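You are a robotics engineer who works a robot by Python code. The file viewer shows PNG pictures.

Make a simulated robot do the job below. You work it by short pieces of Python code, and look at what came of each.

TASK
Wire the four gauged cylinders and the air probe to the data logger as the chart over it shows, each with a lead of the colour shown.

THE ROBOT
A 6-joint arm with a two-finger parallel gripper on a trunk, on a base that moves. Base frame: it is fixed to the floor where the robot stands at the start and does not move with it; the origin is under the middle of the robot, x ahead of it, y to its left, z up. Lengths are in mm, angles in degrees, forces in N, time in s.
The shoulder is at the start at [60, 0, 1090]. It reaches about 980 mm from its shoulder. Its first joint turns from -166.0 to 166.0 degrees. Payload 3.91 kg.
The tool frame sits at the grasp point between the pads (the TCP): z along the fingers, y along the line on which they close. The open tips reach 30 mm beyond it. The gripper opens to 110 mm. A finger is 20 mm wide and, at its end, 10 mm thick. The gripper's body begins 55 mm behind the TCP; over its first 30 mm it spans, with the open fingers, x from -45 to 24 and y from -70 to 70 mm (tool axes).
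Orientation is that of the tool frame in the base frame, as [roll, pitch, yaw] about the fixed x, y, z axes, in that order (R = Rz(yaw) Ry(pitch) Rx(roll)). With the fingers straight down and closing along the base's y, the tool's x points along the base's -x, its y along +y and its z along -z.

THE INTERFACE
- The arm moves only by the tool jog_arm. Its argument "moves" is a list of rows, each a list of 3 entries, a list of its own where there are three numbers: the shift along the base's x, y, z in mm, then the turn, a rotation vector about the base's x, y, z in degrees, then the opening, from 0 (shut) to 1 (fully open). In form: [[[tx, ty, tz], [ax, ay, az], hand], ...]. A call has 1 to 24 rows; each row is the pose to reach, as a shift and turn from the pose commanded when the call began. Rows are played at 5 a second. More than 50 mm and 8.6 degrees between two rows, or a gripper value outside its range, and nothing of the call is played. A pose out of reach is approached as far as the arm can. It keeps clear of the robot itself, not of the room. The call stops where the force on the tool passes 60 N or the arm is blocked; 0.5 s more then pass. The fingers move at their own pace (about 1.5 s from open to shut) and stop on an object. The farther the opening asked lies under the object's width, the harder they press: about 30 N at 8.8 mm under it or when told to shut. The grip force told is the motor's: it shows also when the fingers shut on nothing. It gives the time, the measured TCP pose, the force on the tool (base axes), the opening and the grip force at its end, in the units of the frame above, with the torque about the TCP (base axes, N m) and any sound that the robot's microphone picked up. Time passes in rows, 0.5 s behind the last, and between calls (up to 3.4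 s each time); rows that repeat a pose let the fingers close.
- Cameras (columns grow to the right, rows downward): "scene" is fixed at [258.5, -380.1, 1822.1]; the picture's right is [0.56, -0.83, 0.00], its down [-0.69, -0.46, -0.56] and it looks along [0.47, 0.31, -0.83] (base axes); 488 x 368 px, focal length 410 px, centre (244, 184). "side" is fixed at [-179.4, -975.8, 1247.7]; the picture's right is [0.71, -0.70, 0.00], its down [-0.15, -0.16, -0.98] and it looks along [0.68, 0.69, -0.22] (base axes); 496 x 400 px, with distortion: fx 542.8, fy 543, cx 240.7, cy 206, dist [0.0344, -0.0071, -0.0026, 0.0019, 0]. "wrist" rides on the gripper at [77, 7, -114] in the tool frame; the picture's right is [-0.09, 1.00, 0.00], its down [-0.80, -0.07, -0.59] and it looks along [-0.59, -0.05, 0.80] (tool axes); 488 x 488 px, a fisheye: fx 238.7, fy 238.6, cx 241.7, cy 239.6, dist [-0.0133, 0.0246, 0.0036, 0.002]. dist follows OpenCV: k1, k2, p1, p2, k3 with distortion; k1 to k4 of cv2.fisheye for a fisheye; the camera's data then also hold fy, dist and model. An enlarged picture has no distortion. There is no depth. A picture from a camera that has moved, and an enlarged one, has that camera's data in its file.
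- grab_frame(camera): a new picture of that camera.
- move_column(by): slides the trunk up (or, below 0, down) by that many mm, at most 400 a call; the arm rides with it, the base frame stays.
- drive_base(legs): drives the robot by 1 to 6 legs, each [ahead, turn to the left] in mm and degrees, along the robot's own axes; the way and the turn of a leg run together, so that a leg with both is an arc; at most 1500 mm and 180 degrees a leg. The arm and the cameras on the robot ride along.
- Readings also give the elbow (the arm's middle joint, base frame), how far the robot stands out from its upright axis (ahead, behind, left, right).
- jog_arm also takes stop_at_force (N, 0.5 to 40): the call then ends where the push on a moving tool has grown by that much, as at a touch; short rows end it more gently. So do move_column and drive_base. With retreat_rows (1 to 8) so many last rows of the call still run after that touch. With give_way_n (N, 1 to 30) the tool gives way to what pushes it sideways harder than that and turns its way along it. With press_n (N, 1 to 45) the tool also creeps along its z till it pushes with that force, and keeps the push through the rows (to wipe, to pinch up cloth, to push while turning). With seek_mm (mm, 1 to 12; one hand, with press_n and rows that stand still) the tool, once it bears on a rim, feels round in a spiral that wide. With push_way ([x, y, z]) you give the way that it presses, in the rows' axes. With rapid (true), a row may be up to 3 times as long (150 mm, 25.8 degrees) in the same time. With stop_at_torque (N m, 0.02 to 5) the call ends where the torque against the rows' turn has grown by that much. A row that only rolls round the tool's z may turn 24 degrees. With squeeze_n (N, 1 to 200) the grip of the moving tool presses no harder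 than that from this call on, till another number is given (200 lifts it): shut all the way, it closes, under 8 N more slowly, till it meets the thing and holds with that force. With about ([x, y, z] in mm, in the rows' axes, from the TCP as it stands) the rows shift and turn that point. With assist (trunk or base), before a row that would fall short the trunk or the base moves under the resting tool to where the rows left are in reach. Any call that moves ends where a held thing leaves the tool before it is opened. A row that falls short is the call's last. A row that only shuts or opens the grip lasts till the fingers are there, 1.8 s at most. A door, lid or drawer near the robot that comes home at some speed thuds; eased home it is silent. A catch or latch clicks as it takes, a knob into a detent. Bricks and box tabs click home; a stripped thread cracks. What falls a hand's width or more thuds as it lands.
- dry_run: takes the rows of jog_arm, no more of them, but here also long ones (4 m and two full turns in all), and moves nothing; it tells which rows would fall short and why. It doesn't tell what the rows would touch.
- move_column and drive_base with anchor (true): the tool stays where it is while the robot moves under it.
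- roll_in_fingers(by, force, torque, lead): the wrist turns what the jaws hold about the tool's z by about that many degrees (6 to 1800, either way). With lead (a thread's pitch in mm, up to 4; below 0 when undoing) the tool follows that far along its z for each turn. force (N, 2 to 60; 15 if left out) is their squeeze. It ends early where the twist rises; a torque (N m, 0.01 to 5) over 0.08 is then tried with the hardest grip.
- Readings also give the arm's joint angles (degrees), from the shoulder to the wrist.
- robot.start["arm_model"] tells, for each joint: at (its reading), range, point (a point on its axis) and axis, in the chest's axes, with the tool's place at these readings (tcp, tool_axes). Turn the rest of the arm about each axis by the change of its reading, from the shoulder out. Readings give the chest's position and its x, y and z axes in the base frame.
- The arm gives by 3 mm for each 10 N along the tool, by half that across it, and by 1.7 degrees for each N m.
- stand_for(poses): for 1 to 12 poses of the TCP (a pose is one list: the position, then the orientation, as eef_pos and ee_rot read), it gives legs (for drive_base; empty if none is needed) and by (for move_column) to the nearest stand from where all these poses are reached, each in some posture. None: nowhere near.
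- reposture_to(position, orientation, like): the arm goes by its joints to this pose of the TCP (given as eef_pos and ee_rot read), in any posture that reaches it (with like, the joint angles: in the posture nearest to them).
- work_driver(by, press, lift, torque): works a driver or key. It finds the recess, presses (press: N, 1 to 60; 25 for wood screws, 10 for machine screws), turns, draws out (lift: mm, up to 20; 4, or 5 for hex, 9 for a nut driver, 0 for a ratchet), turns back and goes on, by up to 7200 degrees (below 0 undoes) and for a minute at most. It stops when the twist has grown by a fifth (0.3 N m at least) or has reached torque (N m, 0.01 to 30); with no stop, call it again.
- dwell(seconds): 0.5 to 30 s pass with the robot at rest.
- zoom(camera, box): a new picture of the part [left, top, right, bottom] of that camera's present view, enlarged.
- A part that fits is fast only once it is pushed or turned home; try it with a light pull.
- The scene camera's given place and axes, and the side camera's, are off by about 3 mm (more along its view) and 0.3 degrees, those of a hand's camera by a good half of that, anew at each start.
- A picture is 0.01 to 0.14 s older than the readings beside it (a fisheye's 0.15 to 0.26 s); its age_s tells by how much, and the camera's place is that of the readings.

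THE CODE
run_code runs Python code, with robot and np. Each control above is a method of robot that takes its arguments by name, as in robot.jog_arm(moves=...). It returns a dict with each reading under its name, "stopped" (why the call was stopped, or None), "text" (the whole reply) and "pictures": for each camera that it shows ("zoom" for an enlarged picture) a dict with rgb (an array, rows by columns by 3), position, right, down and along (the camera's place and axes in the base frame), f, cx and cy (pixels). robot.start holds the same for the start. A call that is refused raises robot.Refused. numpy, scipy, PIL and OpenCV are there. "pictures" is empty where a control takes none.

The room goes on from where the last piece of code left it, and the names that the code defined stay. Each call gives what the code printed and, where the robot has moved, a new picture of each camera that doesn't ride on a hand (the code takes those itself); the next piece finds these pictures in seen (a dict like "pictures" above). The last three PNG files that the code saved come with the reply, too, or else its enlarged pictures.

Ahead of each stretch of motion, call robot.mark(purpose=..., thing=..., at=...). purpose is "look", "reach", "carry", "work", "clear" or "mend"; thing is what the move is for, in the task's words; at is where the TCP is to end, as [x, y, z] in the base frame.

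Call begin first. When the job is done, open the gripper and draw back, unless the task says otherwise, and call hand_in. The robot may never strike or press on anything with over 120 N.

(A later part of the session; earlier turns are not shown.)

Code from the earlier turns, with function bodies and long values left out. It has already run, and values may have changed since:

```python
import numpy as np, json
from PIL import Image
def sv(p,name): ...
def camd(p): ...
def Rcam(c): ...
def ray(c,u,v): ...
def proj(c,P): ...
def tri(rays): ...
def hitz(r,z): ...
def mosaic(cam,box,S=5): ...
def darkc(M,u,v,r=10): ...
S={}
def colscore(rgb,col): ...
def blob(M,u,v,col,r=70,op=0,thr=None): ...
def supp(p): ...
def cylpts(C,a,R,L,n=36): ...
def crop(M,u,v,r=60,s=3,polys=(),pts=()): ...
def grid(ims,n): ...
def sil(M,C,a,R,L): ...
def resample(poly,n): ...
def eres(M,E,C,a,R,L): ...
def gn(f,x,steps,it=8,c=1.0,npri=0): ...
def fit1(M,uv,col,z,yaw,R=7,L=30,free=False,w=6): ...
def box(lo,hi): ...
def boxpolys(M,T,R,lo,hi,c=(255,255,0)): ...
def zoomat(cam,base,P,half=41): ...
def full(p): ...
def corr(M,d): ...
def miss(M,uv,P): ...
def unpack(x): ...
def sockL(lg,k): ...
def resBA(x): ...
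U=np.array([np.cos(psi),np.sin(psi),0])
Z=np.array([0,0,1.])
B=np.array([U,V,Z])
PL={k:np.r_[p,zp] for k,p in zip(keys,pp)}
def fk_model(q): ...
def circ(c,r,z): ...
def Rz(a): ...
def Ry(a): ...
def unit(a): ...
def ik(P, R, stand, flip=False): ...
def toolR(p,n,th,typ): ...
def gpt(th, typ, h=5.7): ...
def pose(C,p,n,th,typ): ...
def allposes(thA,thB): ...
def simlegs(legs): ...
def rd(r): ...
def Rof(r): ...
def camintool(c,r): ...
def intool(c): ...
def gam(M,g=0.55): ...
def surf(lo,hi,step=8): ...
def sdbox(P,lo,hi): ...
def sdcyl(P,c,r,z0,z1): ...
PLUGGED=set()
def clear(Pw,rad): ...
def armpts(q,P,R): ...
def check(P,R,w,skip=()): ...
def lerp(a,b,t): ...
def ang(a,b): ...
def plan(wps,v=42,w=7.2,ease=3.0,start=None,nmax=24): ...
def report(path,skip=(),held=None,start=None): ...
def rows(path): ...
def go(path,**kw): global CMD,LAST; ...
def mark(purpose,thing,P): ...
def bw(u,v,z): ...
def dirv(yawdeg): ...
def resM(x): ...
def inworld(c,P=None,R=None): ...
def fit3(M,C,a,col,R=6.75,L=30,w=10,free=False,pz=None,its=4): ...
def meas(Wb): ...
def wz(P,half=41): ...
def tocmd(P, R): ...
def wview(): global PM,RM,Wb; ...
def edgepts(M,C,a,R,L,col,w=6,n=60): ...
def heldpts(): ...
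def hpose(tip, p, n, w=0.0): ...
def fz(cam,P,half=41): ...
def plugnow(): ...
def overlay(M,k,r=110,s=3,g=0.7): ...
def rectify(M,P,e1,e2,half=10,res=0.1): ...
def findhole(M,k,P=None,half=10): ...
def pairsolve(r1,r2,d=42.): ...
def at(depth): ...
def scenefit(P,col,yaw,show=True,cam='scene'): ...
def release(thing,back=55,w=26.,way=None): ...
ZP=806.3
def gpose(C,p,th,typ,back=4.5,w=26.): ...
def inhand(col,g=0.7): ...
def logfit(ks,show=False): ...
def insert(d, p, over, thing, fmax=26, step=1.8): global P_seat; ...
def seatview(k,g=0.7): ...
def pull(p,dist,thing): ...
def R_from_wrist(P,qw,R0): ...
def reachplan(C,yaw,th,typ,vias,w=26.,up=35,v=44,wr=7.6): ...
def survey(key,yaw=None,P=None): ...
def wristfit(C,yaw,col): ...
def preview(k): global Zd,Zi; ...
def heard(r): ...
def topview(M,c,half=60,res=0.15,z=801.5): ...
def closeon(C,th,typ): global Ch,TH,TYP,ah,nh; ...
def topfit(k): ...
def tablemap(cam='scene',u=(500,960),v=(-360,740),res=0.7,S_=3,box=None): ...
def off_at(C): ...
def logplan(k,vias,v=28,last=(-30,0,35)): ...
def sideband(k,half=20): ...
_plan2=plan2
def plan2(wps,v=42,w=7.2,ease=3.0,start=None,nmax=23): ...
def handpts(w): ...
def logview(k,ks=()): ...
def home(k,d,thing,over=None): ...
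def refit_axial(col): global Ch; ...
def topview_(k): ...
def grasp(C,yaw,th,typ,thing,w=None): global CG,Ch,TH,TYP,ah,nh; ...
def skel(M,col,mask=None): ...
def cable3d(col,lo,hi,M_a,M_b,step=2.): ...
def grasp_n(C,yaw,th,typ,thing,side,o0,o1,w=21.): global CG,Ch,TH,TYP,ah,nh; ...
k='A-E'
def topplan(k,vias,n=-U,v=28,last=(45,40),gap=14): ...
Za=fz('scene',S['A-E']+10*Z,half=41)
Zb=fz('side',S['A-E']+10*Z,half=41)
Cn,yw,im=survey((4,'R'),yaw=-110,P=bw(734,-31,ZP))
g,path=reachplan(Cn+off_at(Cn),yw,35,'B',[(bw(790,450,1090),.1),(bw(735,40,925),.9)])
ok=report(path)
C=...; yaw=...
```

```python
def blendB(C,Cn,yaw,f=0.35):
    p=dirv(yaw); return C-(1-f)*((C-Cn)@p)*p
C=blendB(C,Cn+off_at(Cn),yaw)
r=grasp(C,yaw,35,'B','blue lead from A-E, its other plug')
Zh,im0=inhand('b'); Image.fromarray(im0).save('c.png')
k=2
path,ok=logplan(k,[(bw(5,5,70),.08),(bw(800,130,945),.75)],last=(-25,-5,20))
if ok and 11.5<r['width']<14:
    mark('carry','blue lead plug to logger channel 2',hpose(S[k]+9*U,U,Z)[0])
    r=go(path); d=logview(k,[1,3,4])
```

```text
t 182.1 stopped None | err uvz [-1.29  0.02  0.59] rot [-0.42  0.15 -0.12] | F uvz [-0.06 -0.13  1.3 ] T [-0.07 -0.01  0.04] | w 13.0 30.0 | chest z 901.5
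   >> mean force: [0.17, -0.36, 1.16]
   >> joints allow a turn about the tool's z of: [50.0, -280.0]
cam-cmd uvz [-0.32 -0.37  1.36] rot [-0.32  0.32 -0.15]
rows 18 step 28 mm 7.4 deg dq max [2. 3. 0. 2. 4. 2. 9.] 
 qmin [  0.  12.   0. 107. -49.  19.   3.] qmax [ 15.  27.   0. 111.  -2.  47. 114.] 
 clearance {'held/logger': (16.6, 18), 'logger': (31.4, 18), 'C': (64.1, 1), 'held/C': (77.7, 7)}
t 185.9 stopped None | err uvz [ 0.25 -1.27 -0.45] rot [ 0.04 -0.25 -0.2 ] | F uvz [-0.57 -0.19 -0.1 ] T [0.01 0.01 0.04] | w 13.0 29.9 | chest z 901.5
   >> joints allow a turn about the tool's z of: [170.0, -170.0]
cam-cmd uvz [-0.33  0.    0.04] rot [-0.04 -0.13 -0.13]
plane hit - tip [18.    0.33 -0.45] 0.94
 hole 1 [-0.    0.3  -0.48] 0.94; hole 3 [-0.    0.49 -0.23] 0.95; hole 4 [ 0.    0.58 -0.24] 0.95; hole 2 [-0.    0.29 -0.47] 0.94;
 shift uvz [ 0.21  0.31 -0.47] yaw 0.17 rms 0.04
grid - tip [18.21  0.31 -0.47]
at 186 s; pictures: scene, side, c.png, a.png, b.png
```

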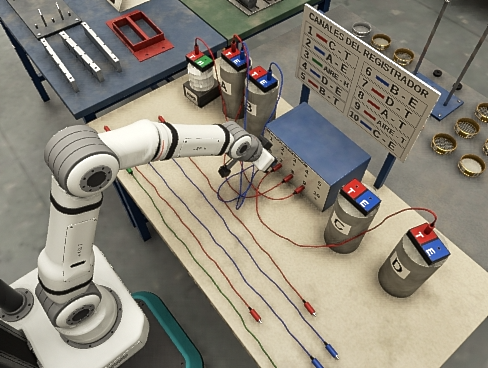

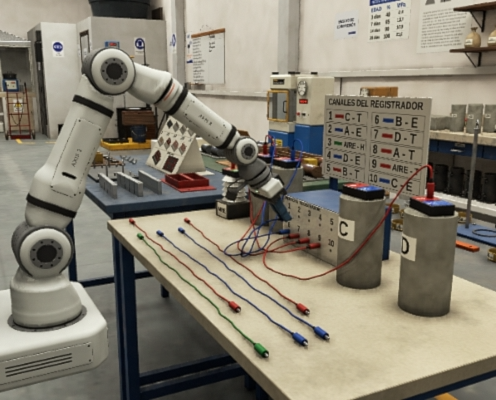

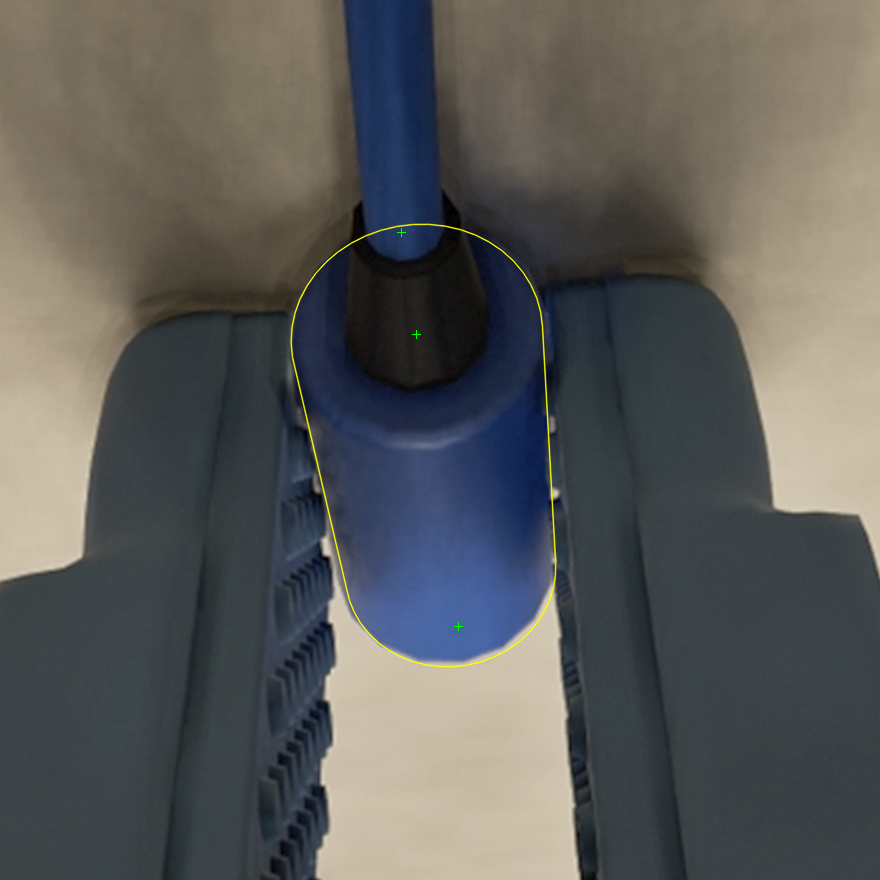

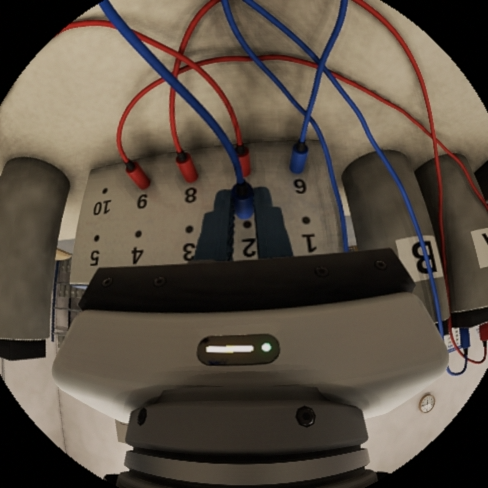

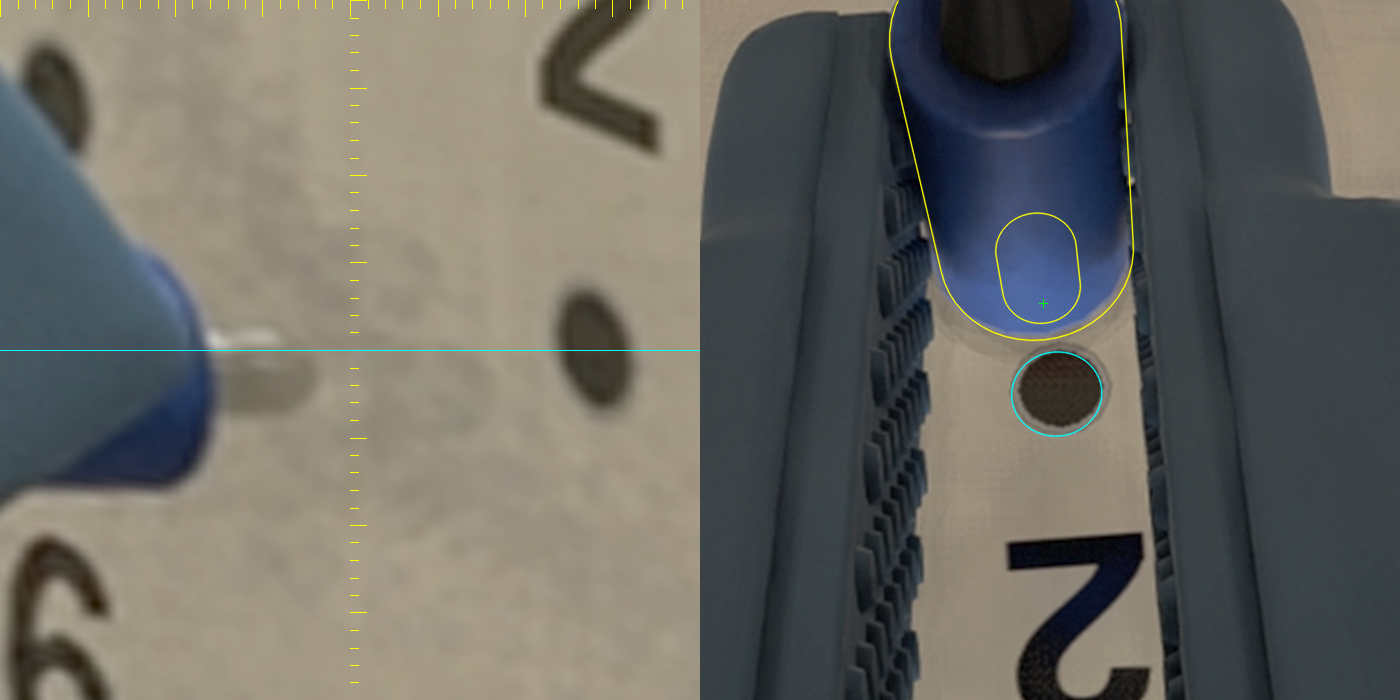

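```python
r=rd(robot.dwell(seconds=0.5)); d=logview(k,[1,3,4])
```

```text
cam-cmd uvz [-0.55 -0.06  0.16] rot [-0.04 -0.14 -0.17]
plane hit - tip [18.    0.9  -0.09] 0.94
 hole 1 [ 0.    1.18 -0.22] 0.94; hole 3 [-0.    0.74  0.19] 0.94; hole 4 [0.   0.48 0.24] 0.94; hole 2 [ 0.    0.86 -0.09] 0.93;
 shift uvz [-1.04  0.87  0.4 ] yaw 0.27 rms 0.06
grid - tip [16.96  0.87  0.4 ]
at 186 s; pictures: scene, side, a.png, b.png
```

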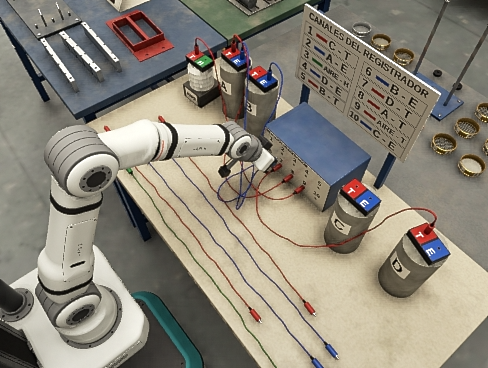

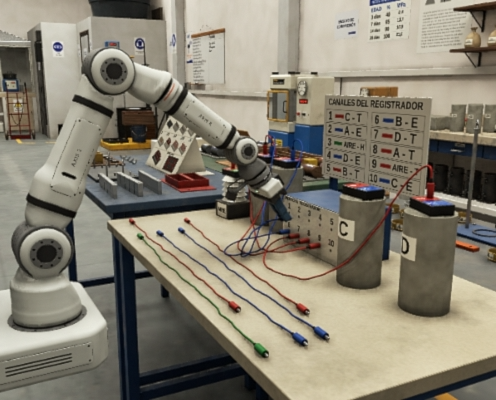

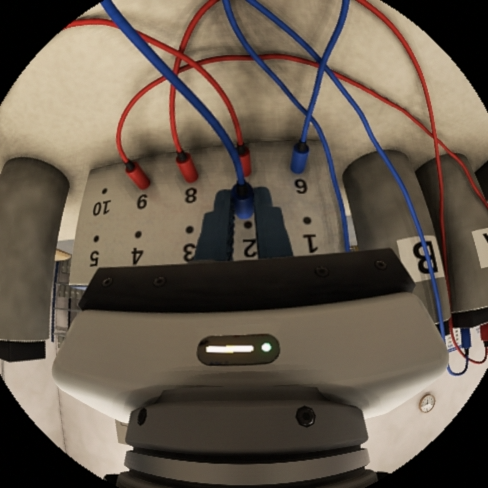

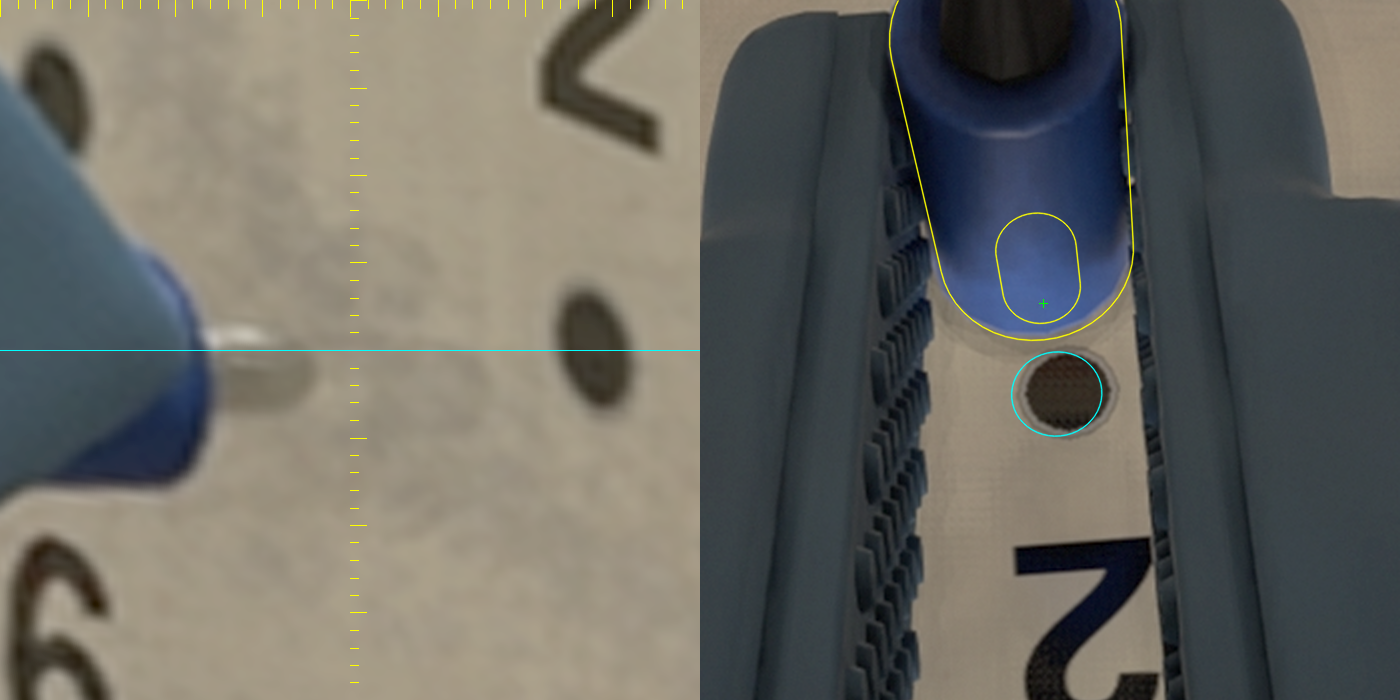

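```python
def plan2(wps,v=42,w=7.2,ease=3.0,start=None,nmax=22):
    p=_plan2(wps,v,w,ease,start,nmax); return p[:-1]+[lerp(p[-2],p[-1],.85),lerp(p[-2],p[-1],.98),p[-1]]
ok=home(k,bw(17.0,0.9,0.45),'blue lead plug in logger channel 2')
if ok:
    PLUGGED.add(k); r=release('plug in logger channel 2')
    im,MM=tablemap(); Image.fromarray(im).save('b.png'); sv(fz('side',bw(820,250,880),half=90),'c.png')
```

```text
t 189.6 stopped None | err uvz [-8.35 -0.29  2.  ] rot [-0.04  0.85 -0.15] | F uvz [-20.06  -1.05   0.6 ] T [-0.07  0.38  0.  ] | w 12.9 30.5 | chest z 900.8
   >> mean force: [-19.35, 6.0, -0.41]
   >> joints allow a turn about the tool's z of: [170.0, -170.0]
   >> heard: snap
depth by reading 9.5
t 190.7 stopped None | err uvz [ 3.7  -0.27  1.1 ] rot [ 0.04 -0.35 -0.1 ] | F uvz [ 6.65  0.9  -1.3 ] T [ 0.01 -0.09  0.04] | w 12.9 29.9 | chest z 901.6
   >> mean force: [6.0, -1.17, -1.31]
   >> joints allow a turn about the tool's z of: [170.0, -170.0]
pull 6.1 N depth by reading 10.8
cam-cmd uvz [ 2.6  -0.34  1.43] rot [-0.05 -0.37 -0.01]
HOME
t 193.2 stopped None | err uvz [-0.31 -0.34  0.53] rot [ 0.04 -0.25 -0.2 ] | F uvz [ 0.12 -0.38 -0.3 ] T [0.02 0.03 0.01] | w 26.6 0.1 | chest z 902.6
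   >> joints allow a turn about the tool's z of: [170.0, -170.0]
at 193 s; pictures: scene, side, a.png, b.png, c.png
```

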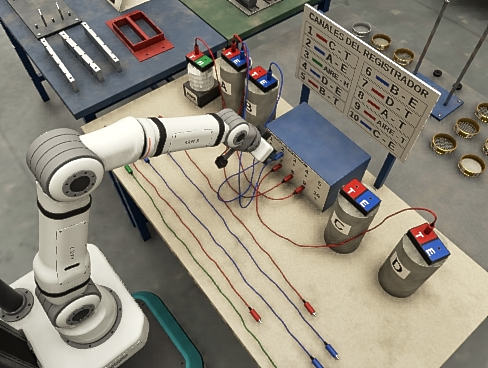

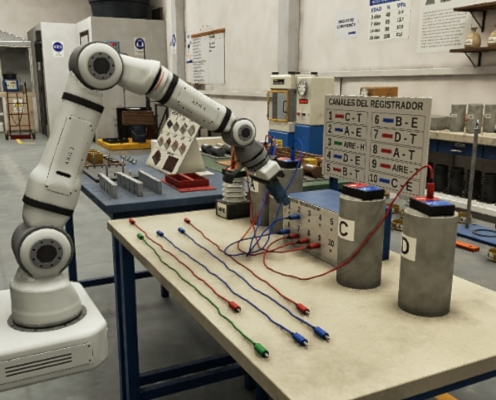

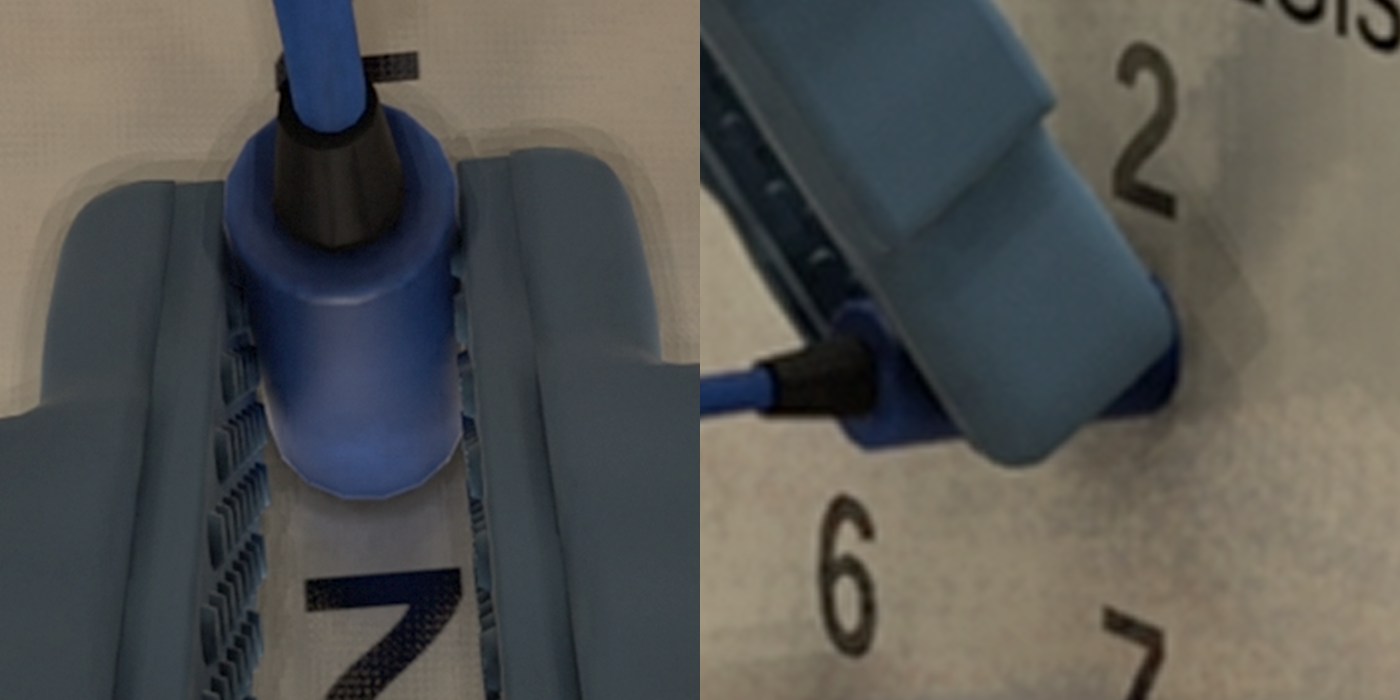

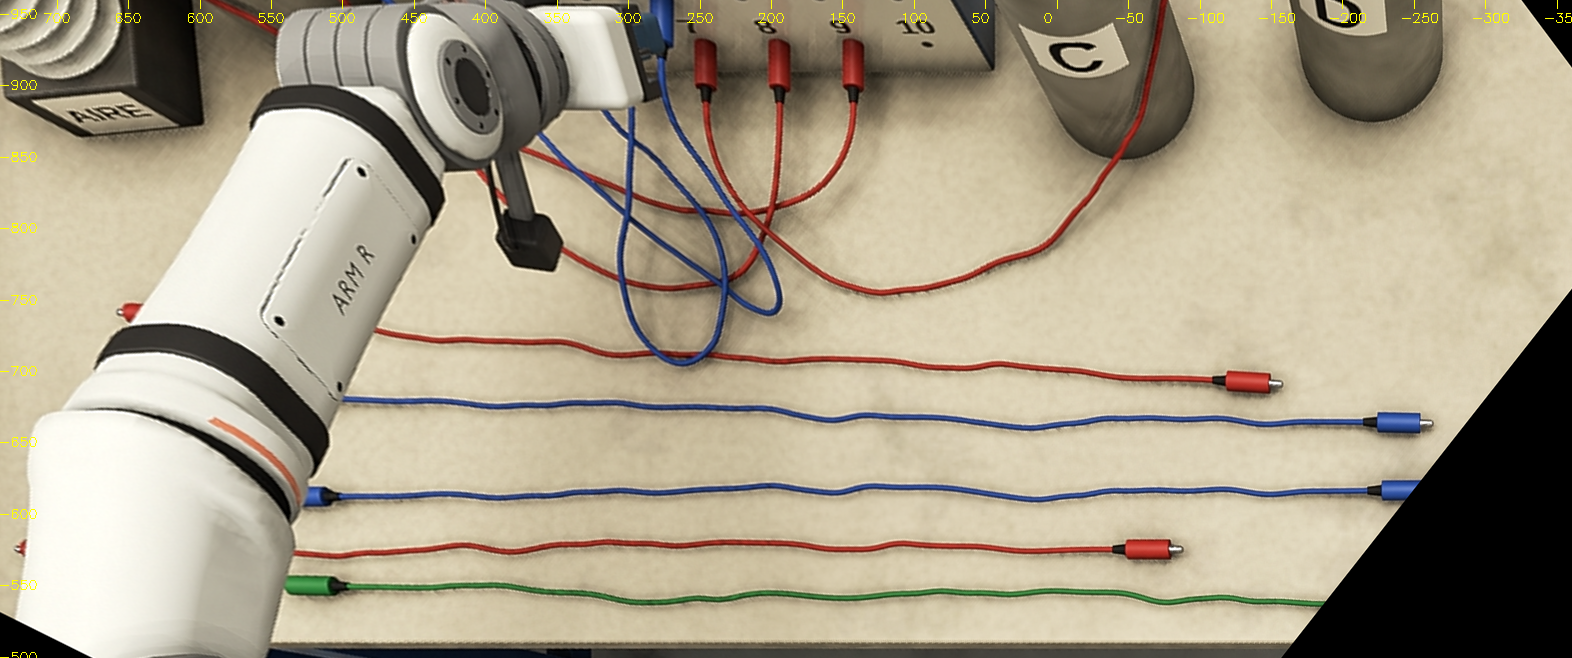

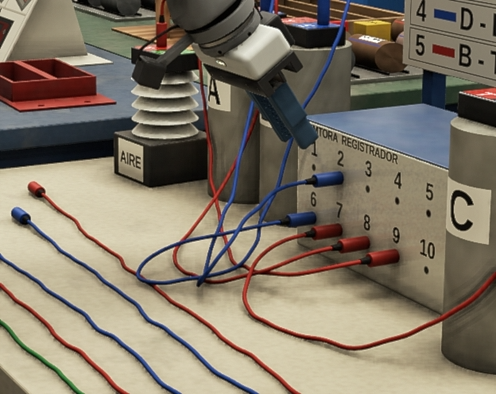

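```python
Cs,ys,im2=scenefit(PL[(5,'L')],'r',68.4,cam='side'); print(B@(Cs-PL[(5,'L')])); Image.fromarray(im2).save('b.png')
if np.linalg.norm((Cs-PL[(5,'L')])[:2])<7:
    Cn=np.r_[PL[(5,'L')][:2],ZP]+bw(1,0,0); Cn=Cn+off_at(Cn); yw=68.4
    g,path=reachplan(Cn,yw,35,'B',[(bw(790,290,975),.2),(bw(735,580,910),.92)],v=40)
    ok=report(path); print(ok)
    if ok:
        mark('reach','red lead for channel 1, its left plug',g[0]); r=go(path)
        C,yaw,e,n=wristfit(Cn,yw,'r')
```

```text
side plug [738.17 629.03 806.3 ] yaw 67.6 e 0.12 56
[ 0.24 -1.81  0.38]
rows 16 step 38 mm 7.9 deg dq max [3. 4. 0. 2. 4. 1. 8.] 
 qmin [-28.   9.   0.  97.  -2.  25. -89.] qmax [  0.  31.   0. 110.  46.  42.   3.] 
 clearance {'table': (34.4, 16), 'plug2': (37.4, 1), 'logger': (89.5, 4), 'B': (121.2, 6)}
True
t 196.5 stopped None | err uvz [-0.58 -0.2   0.59] rot [-0.04 -0.18 -0.23] | F uvz [0.  0.  0.2] T [ 0.03  0.01 -0.03] | w 26.6 0.0 | chest z 902.6
   >> joints allow a turn about the tool's z of: [260.0, -80.0]
cam-cmd uvz [0.89 0.22 0.29] rot [ 0.01 -0.33 -0.1 ]
wrist plug [738.24 632.95 806.3 ] diff [-1.18 -0.2   0.  ] yaw 68.6 e 0.39 n 50
at 197 s; pictures: scene, side, b.png, a.png
```

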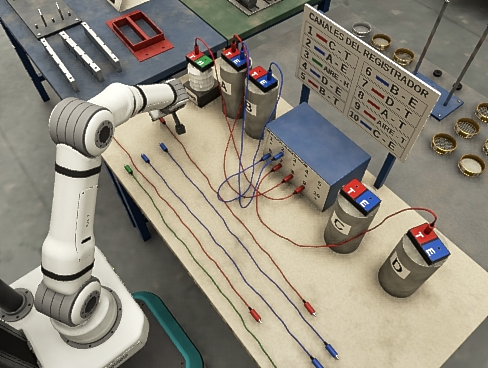

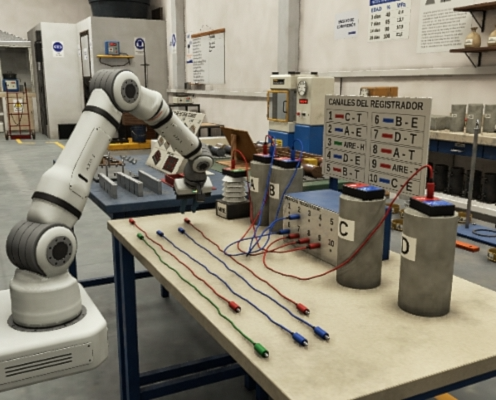

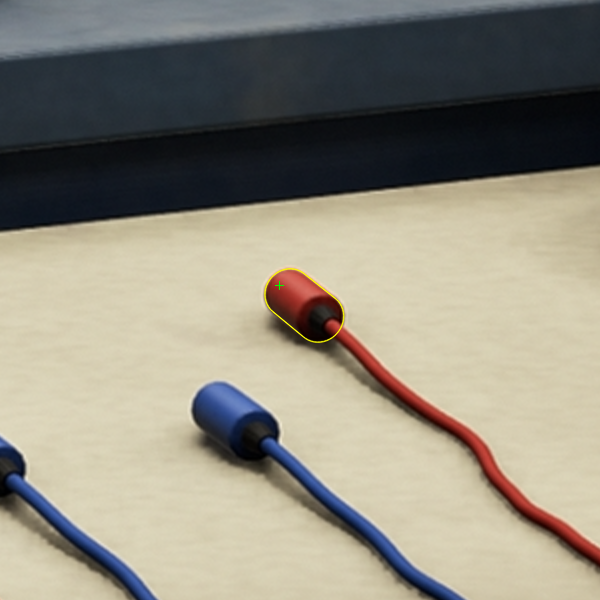

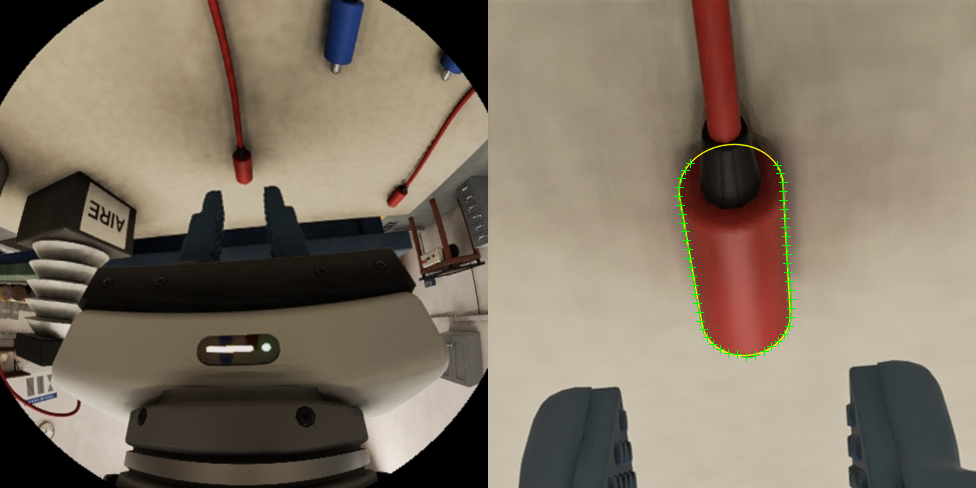

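```python
C=blendB(C,Cn,yaw)
r=grasp(C,yaw,35,'B','red lead for channel 1, its left plug')
Zh,im0=inhand('r'); Image.fromarray(im0).save('c.png')
k=1
path,ok=logplan(k,[(bw(10,-8,65),.1),(bw(815,520,950),.65),(bw(820,330,960),.92)],last=(-25,5,20),v=30)
if ok and 11.5<r['width']<14:
    mark('carry','red lead plug to logger channel 1',hpose(S[k]+9*U,U,Z)[0])
    r=go(path); d=logview(k,[3,4,5])
```

```text
t 198.3 stopped None | err uvz [-1.6  -0.49  1.49] rot [0.17 0.05 0.09] | F uvz [-1.87 -0.4   3.5 ] T [0.03 0.11 0.03] | w 12.8 30.1 | chest z 902.6
   >> mean force: [-1.19, 0.01, 3.26]
   >> joints allow a turn about the tool's z of: [260.0, -80.0]
cam-cmd uvz [-0.92 -0.94  0.04] rot [ 0.2  -0.08  0.07]
rows 20 step 31 mm 7.6 deg dq max [ 3.  3.  0.  2.  6.  2. 11.] 
 qmin [-29.  13.   0.  97. -12.  20. -94.] qmax [ -6.  34.   0. 110.  50.  39.  17.] 
 clearance {'held/logger': (16.6, 20), 'logger': (31.4, 20), 'plug2': (33.6, 18), 'held/B': (67.7, 12)}
t 202.8 stopped None | err uvz [-0.67  0.79 -0.75] rot [-0.04  0.05  0.25] | F uvz [-0.92 -0.09 -0.5 ] T [ 0.01 -0.02  0.  ] | w 12.8 30.0 | chest z 902.6
   >> joints allow a turn about the tool's z of: [150.0, -190.0]
cam-cmd uvz [-0.22  0.74  0.08] rot [-0.19 -0.05  0.21]
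plane hit - tip [18.   -0.36  0.43] 0.94
 hole 3 [ 0.   -0.95  0.33] 0.94; hole 4 [-0.   -1.36  0.34] 0.94; hole 5 [-0.   -2.12  0.18] 0.94; hole 1 [-0.   -0.39  0.41] 0.94;
 shift uvz [-0.84 -0.34  0.79] yaw -0.18 rms 0.04
grid - tip [17.16 -0.34  0.79]
at 203 s; pictures: scene, side, c.png, a.png, b.png
```

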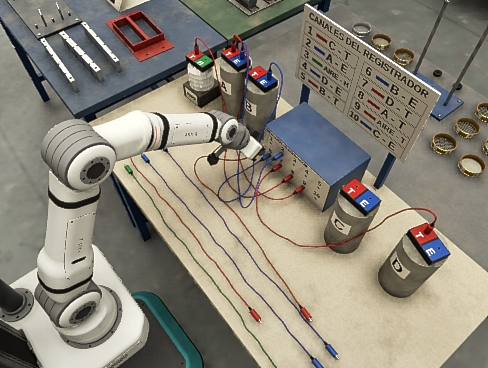

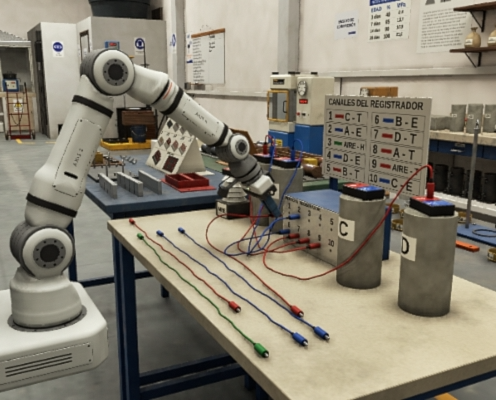

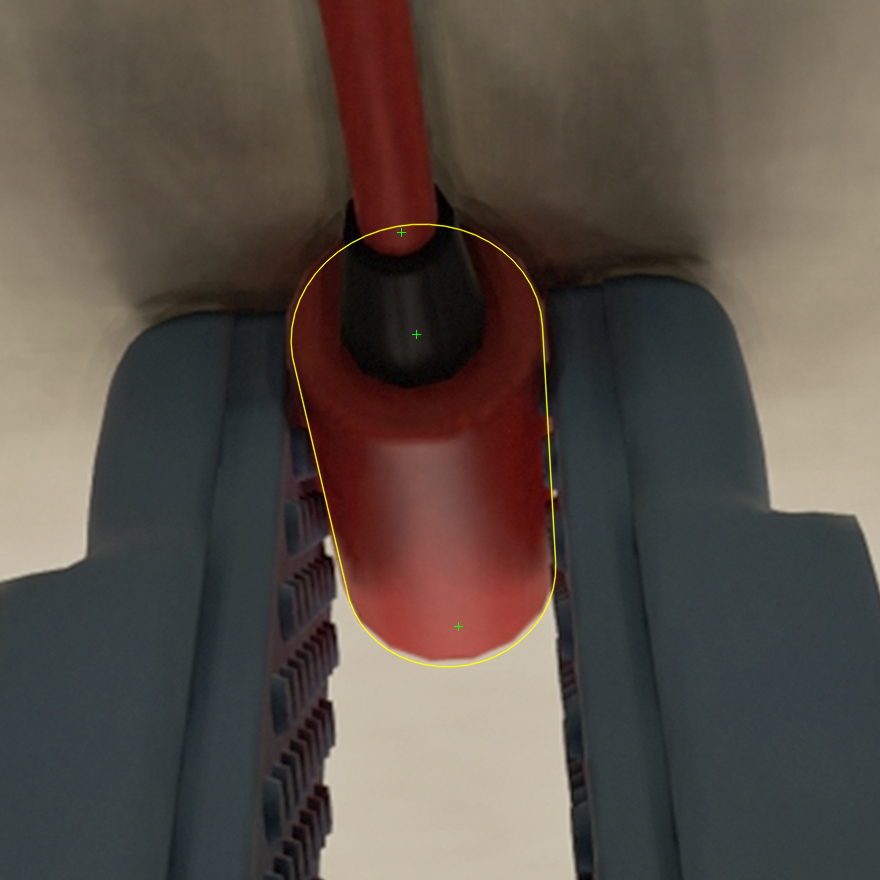

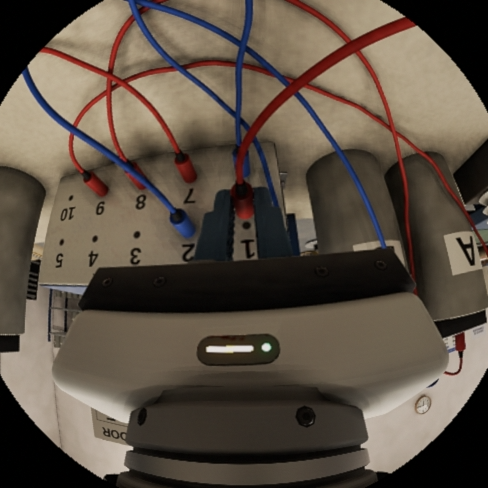

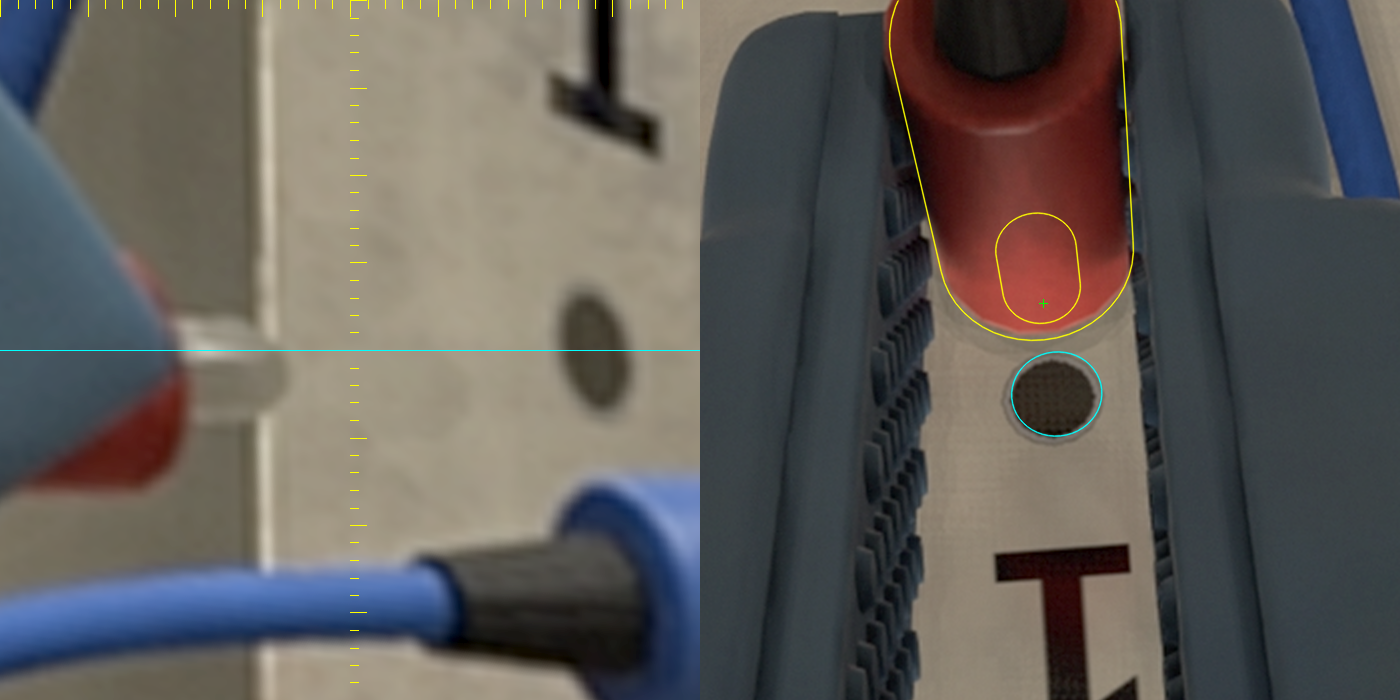

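```python
ok=home(k,bw(17.6,-0.3,0.8),'red lead plug in logger channel 1',over=8.5)
if ok:
    PLUGGED.add(k); r=release('plug in logger channel 1')
    im,MM=tablemap(); Image.fromarray(im).save('b.png'); Image.fromarray(topview(fz('scene',bw(675,-150,806)),bw(675,-150,806),70,0.2)).save('c.png')
```

```text
t 206.3 stopped None | err uvz [-7.74  2.2   0.75] rot [0.04 0.85 0.3 ] | F uvz [-17.32   1.84   1.3 ] T [0.04 0.38 0.  ] | w 12.8 30.1 | chest z 901.9
   >> mean force: [-16.75, 6.68, 0.82]
   >> joints allow a turn about the tool's z of: [150.0, -190.0]
   >> heard: snap
depth by reading 9.8
t 207.2 stopped None | err uvz [1.32 0.75 0.15] rot [ 0.13 -0.15  0.26] | F uvz [3.84 2.09 0.  ] T [ 0.02 -0.08  0.07] | w 12.8 30.4 | chest z 900.1
   >> mean force: [4.13, 0.99, -0.6]
   >> joints allow a turn about the tool's z of: [150.0, -190.0]
pull 3.6 N depth by reading 8.9
cam-cmd uvz [1.7  1.7  0.18] rot [ 0.06 -0.37  0.24]
HOME
t 209.5 stopped None | err uvz [-0.81 -0.92  0.28] rot [ 0.13 -0.15 -0.14] | F uvz [-0.56  0.76  0.  ] T [ 0.01  0.   -0.03] | w 25.7 0.0 | chest z 900.1
   >> joints allow a turn about the tool's z of: [160.0, -180.0]
at 210 s; pictures: scene, side, a.png, b.png, c.png
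```

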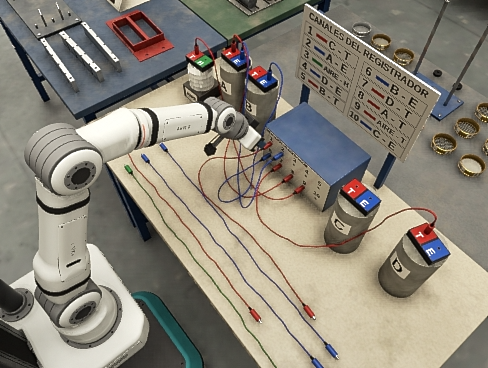

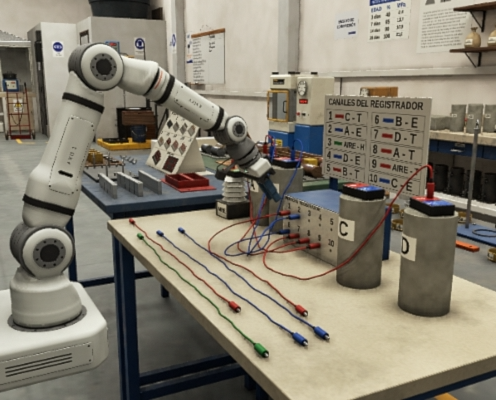

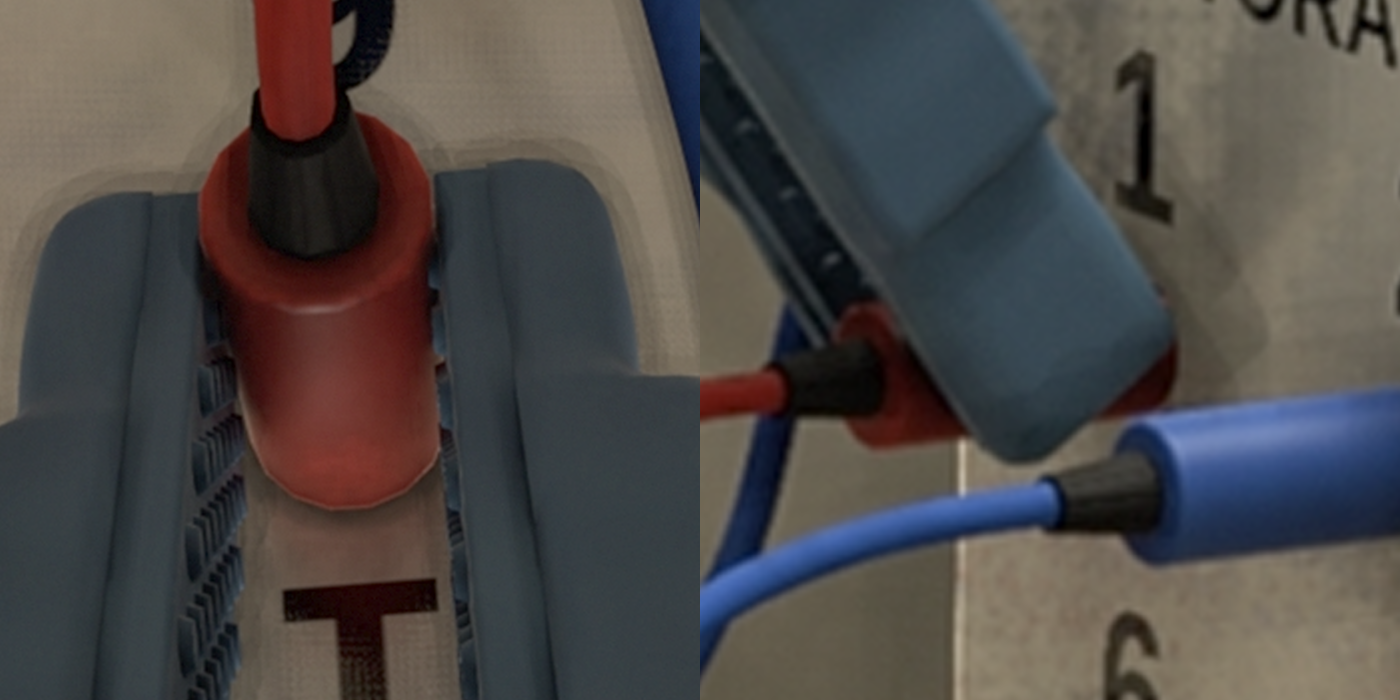

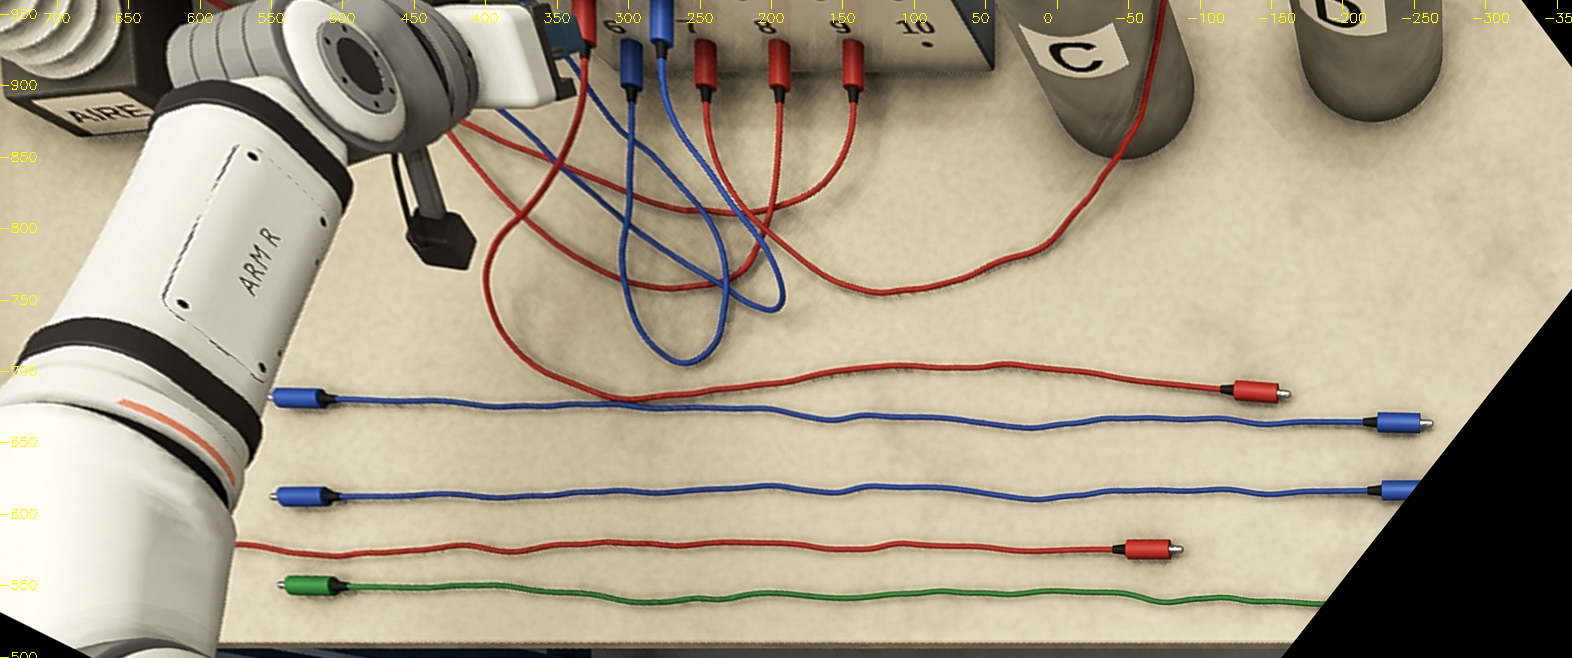

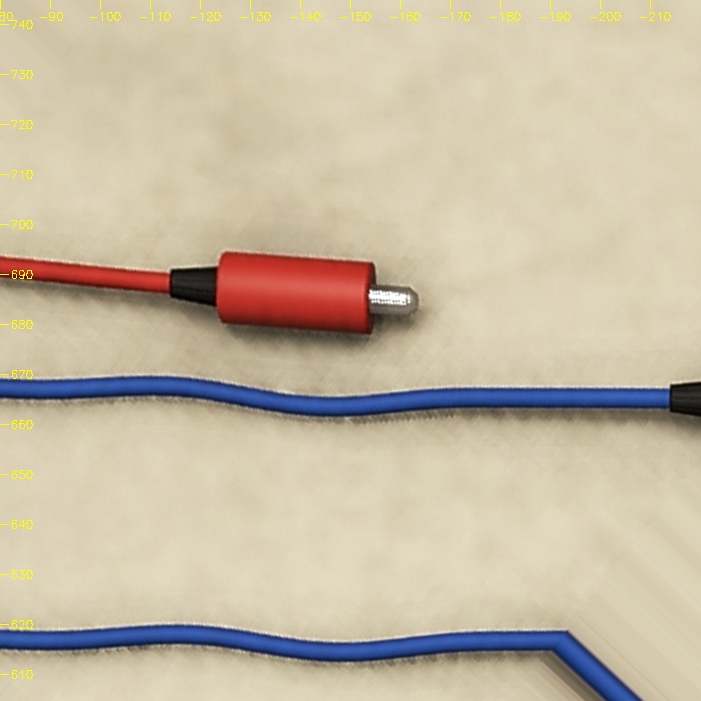

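```python
Cn,yw,im=survey((5,'R'),yaw=-112,P=bw(684,-140,ZP)); Image.fromarray(im).save('b.png')
g,path=reachplan(Cn+off_at(Cn)+2*U,yw,40,'A',[(bw(790,200,985),.15),(bw(690,-85,905),.92)],w=22.)
ok=report(path); print(ok)
if ok:
    mark('reach','red lead from channel 1, its right plug',g[0]); r=go(path)
    C,yaw,e,n=wristfit(Cn+off_at(Cn),yw,'r')
    Image.fromarray(topview(wz(C,half=80),C,50,0.125)).save('c.png')
```

```text
scene plug [ 684.99 -139.86  806.3 ] yaw -112.0 e 0.2 57
 moved [-5.97 -6.15  0.38]
rows 20 step 38 mm 7.5 deg dq max [2. 3. 0. 3. 3. 1. 6.] 
 qmin [ -6.   7.   0. 104. -56.  26. -69.] qmax [ 26.  24.   0. 114.  -9.  46.  14.] 
 clearance {'table': (34.3, 20), 'plug1': (37.4, 1), 'plug2': (61.3, 3), 'C': (99.6, 10)}
True
t 213.7 stopped None | err uvz [-1.68  1.62  0.09] rot [ 0.24 -0.42  0.05] | F uvz [0.35 0.53 0.2 ] T [-0.03 -0.02  0.  ] | w 22.0 0.1 | chest z 900.1
   >> joints allow a turn about the tool's z of: [240.0, -100.0]
cam-cmd uvz [ 0.28  2.21 -0.06] rot [ 0.23 -0.36  0.21]
wrist plug [ 686.37 -138.91  806.3 ] diff [-0.44  0.2   0.  ] yaw -114.1 e 0.65 n 54
at 214 s; pictures: scene, side, b.png, a.png, c.png
```

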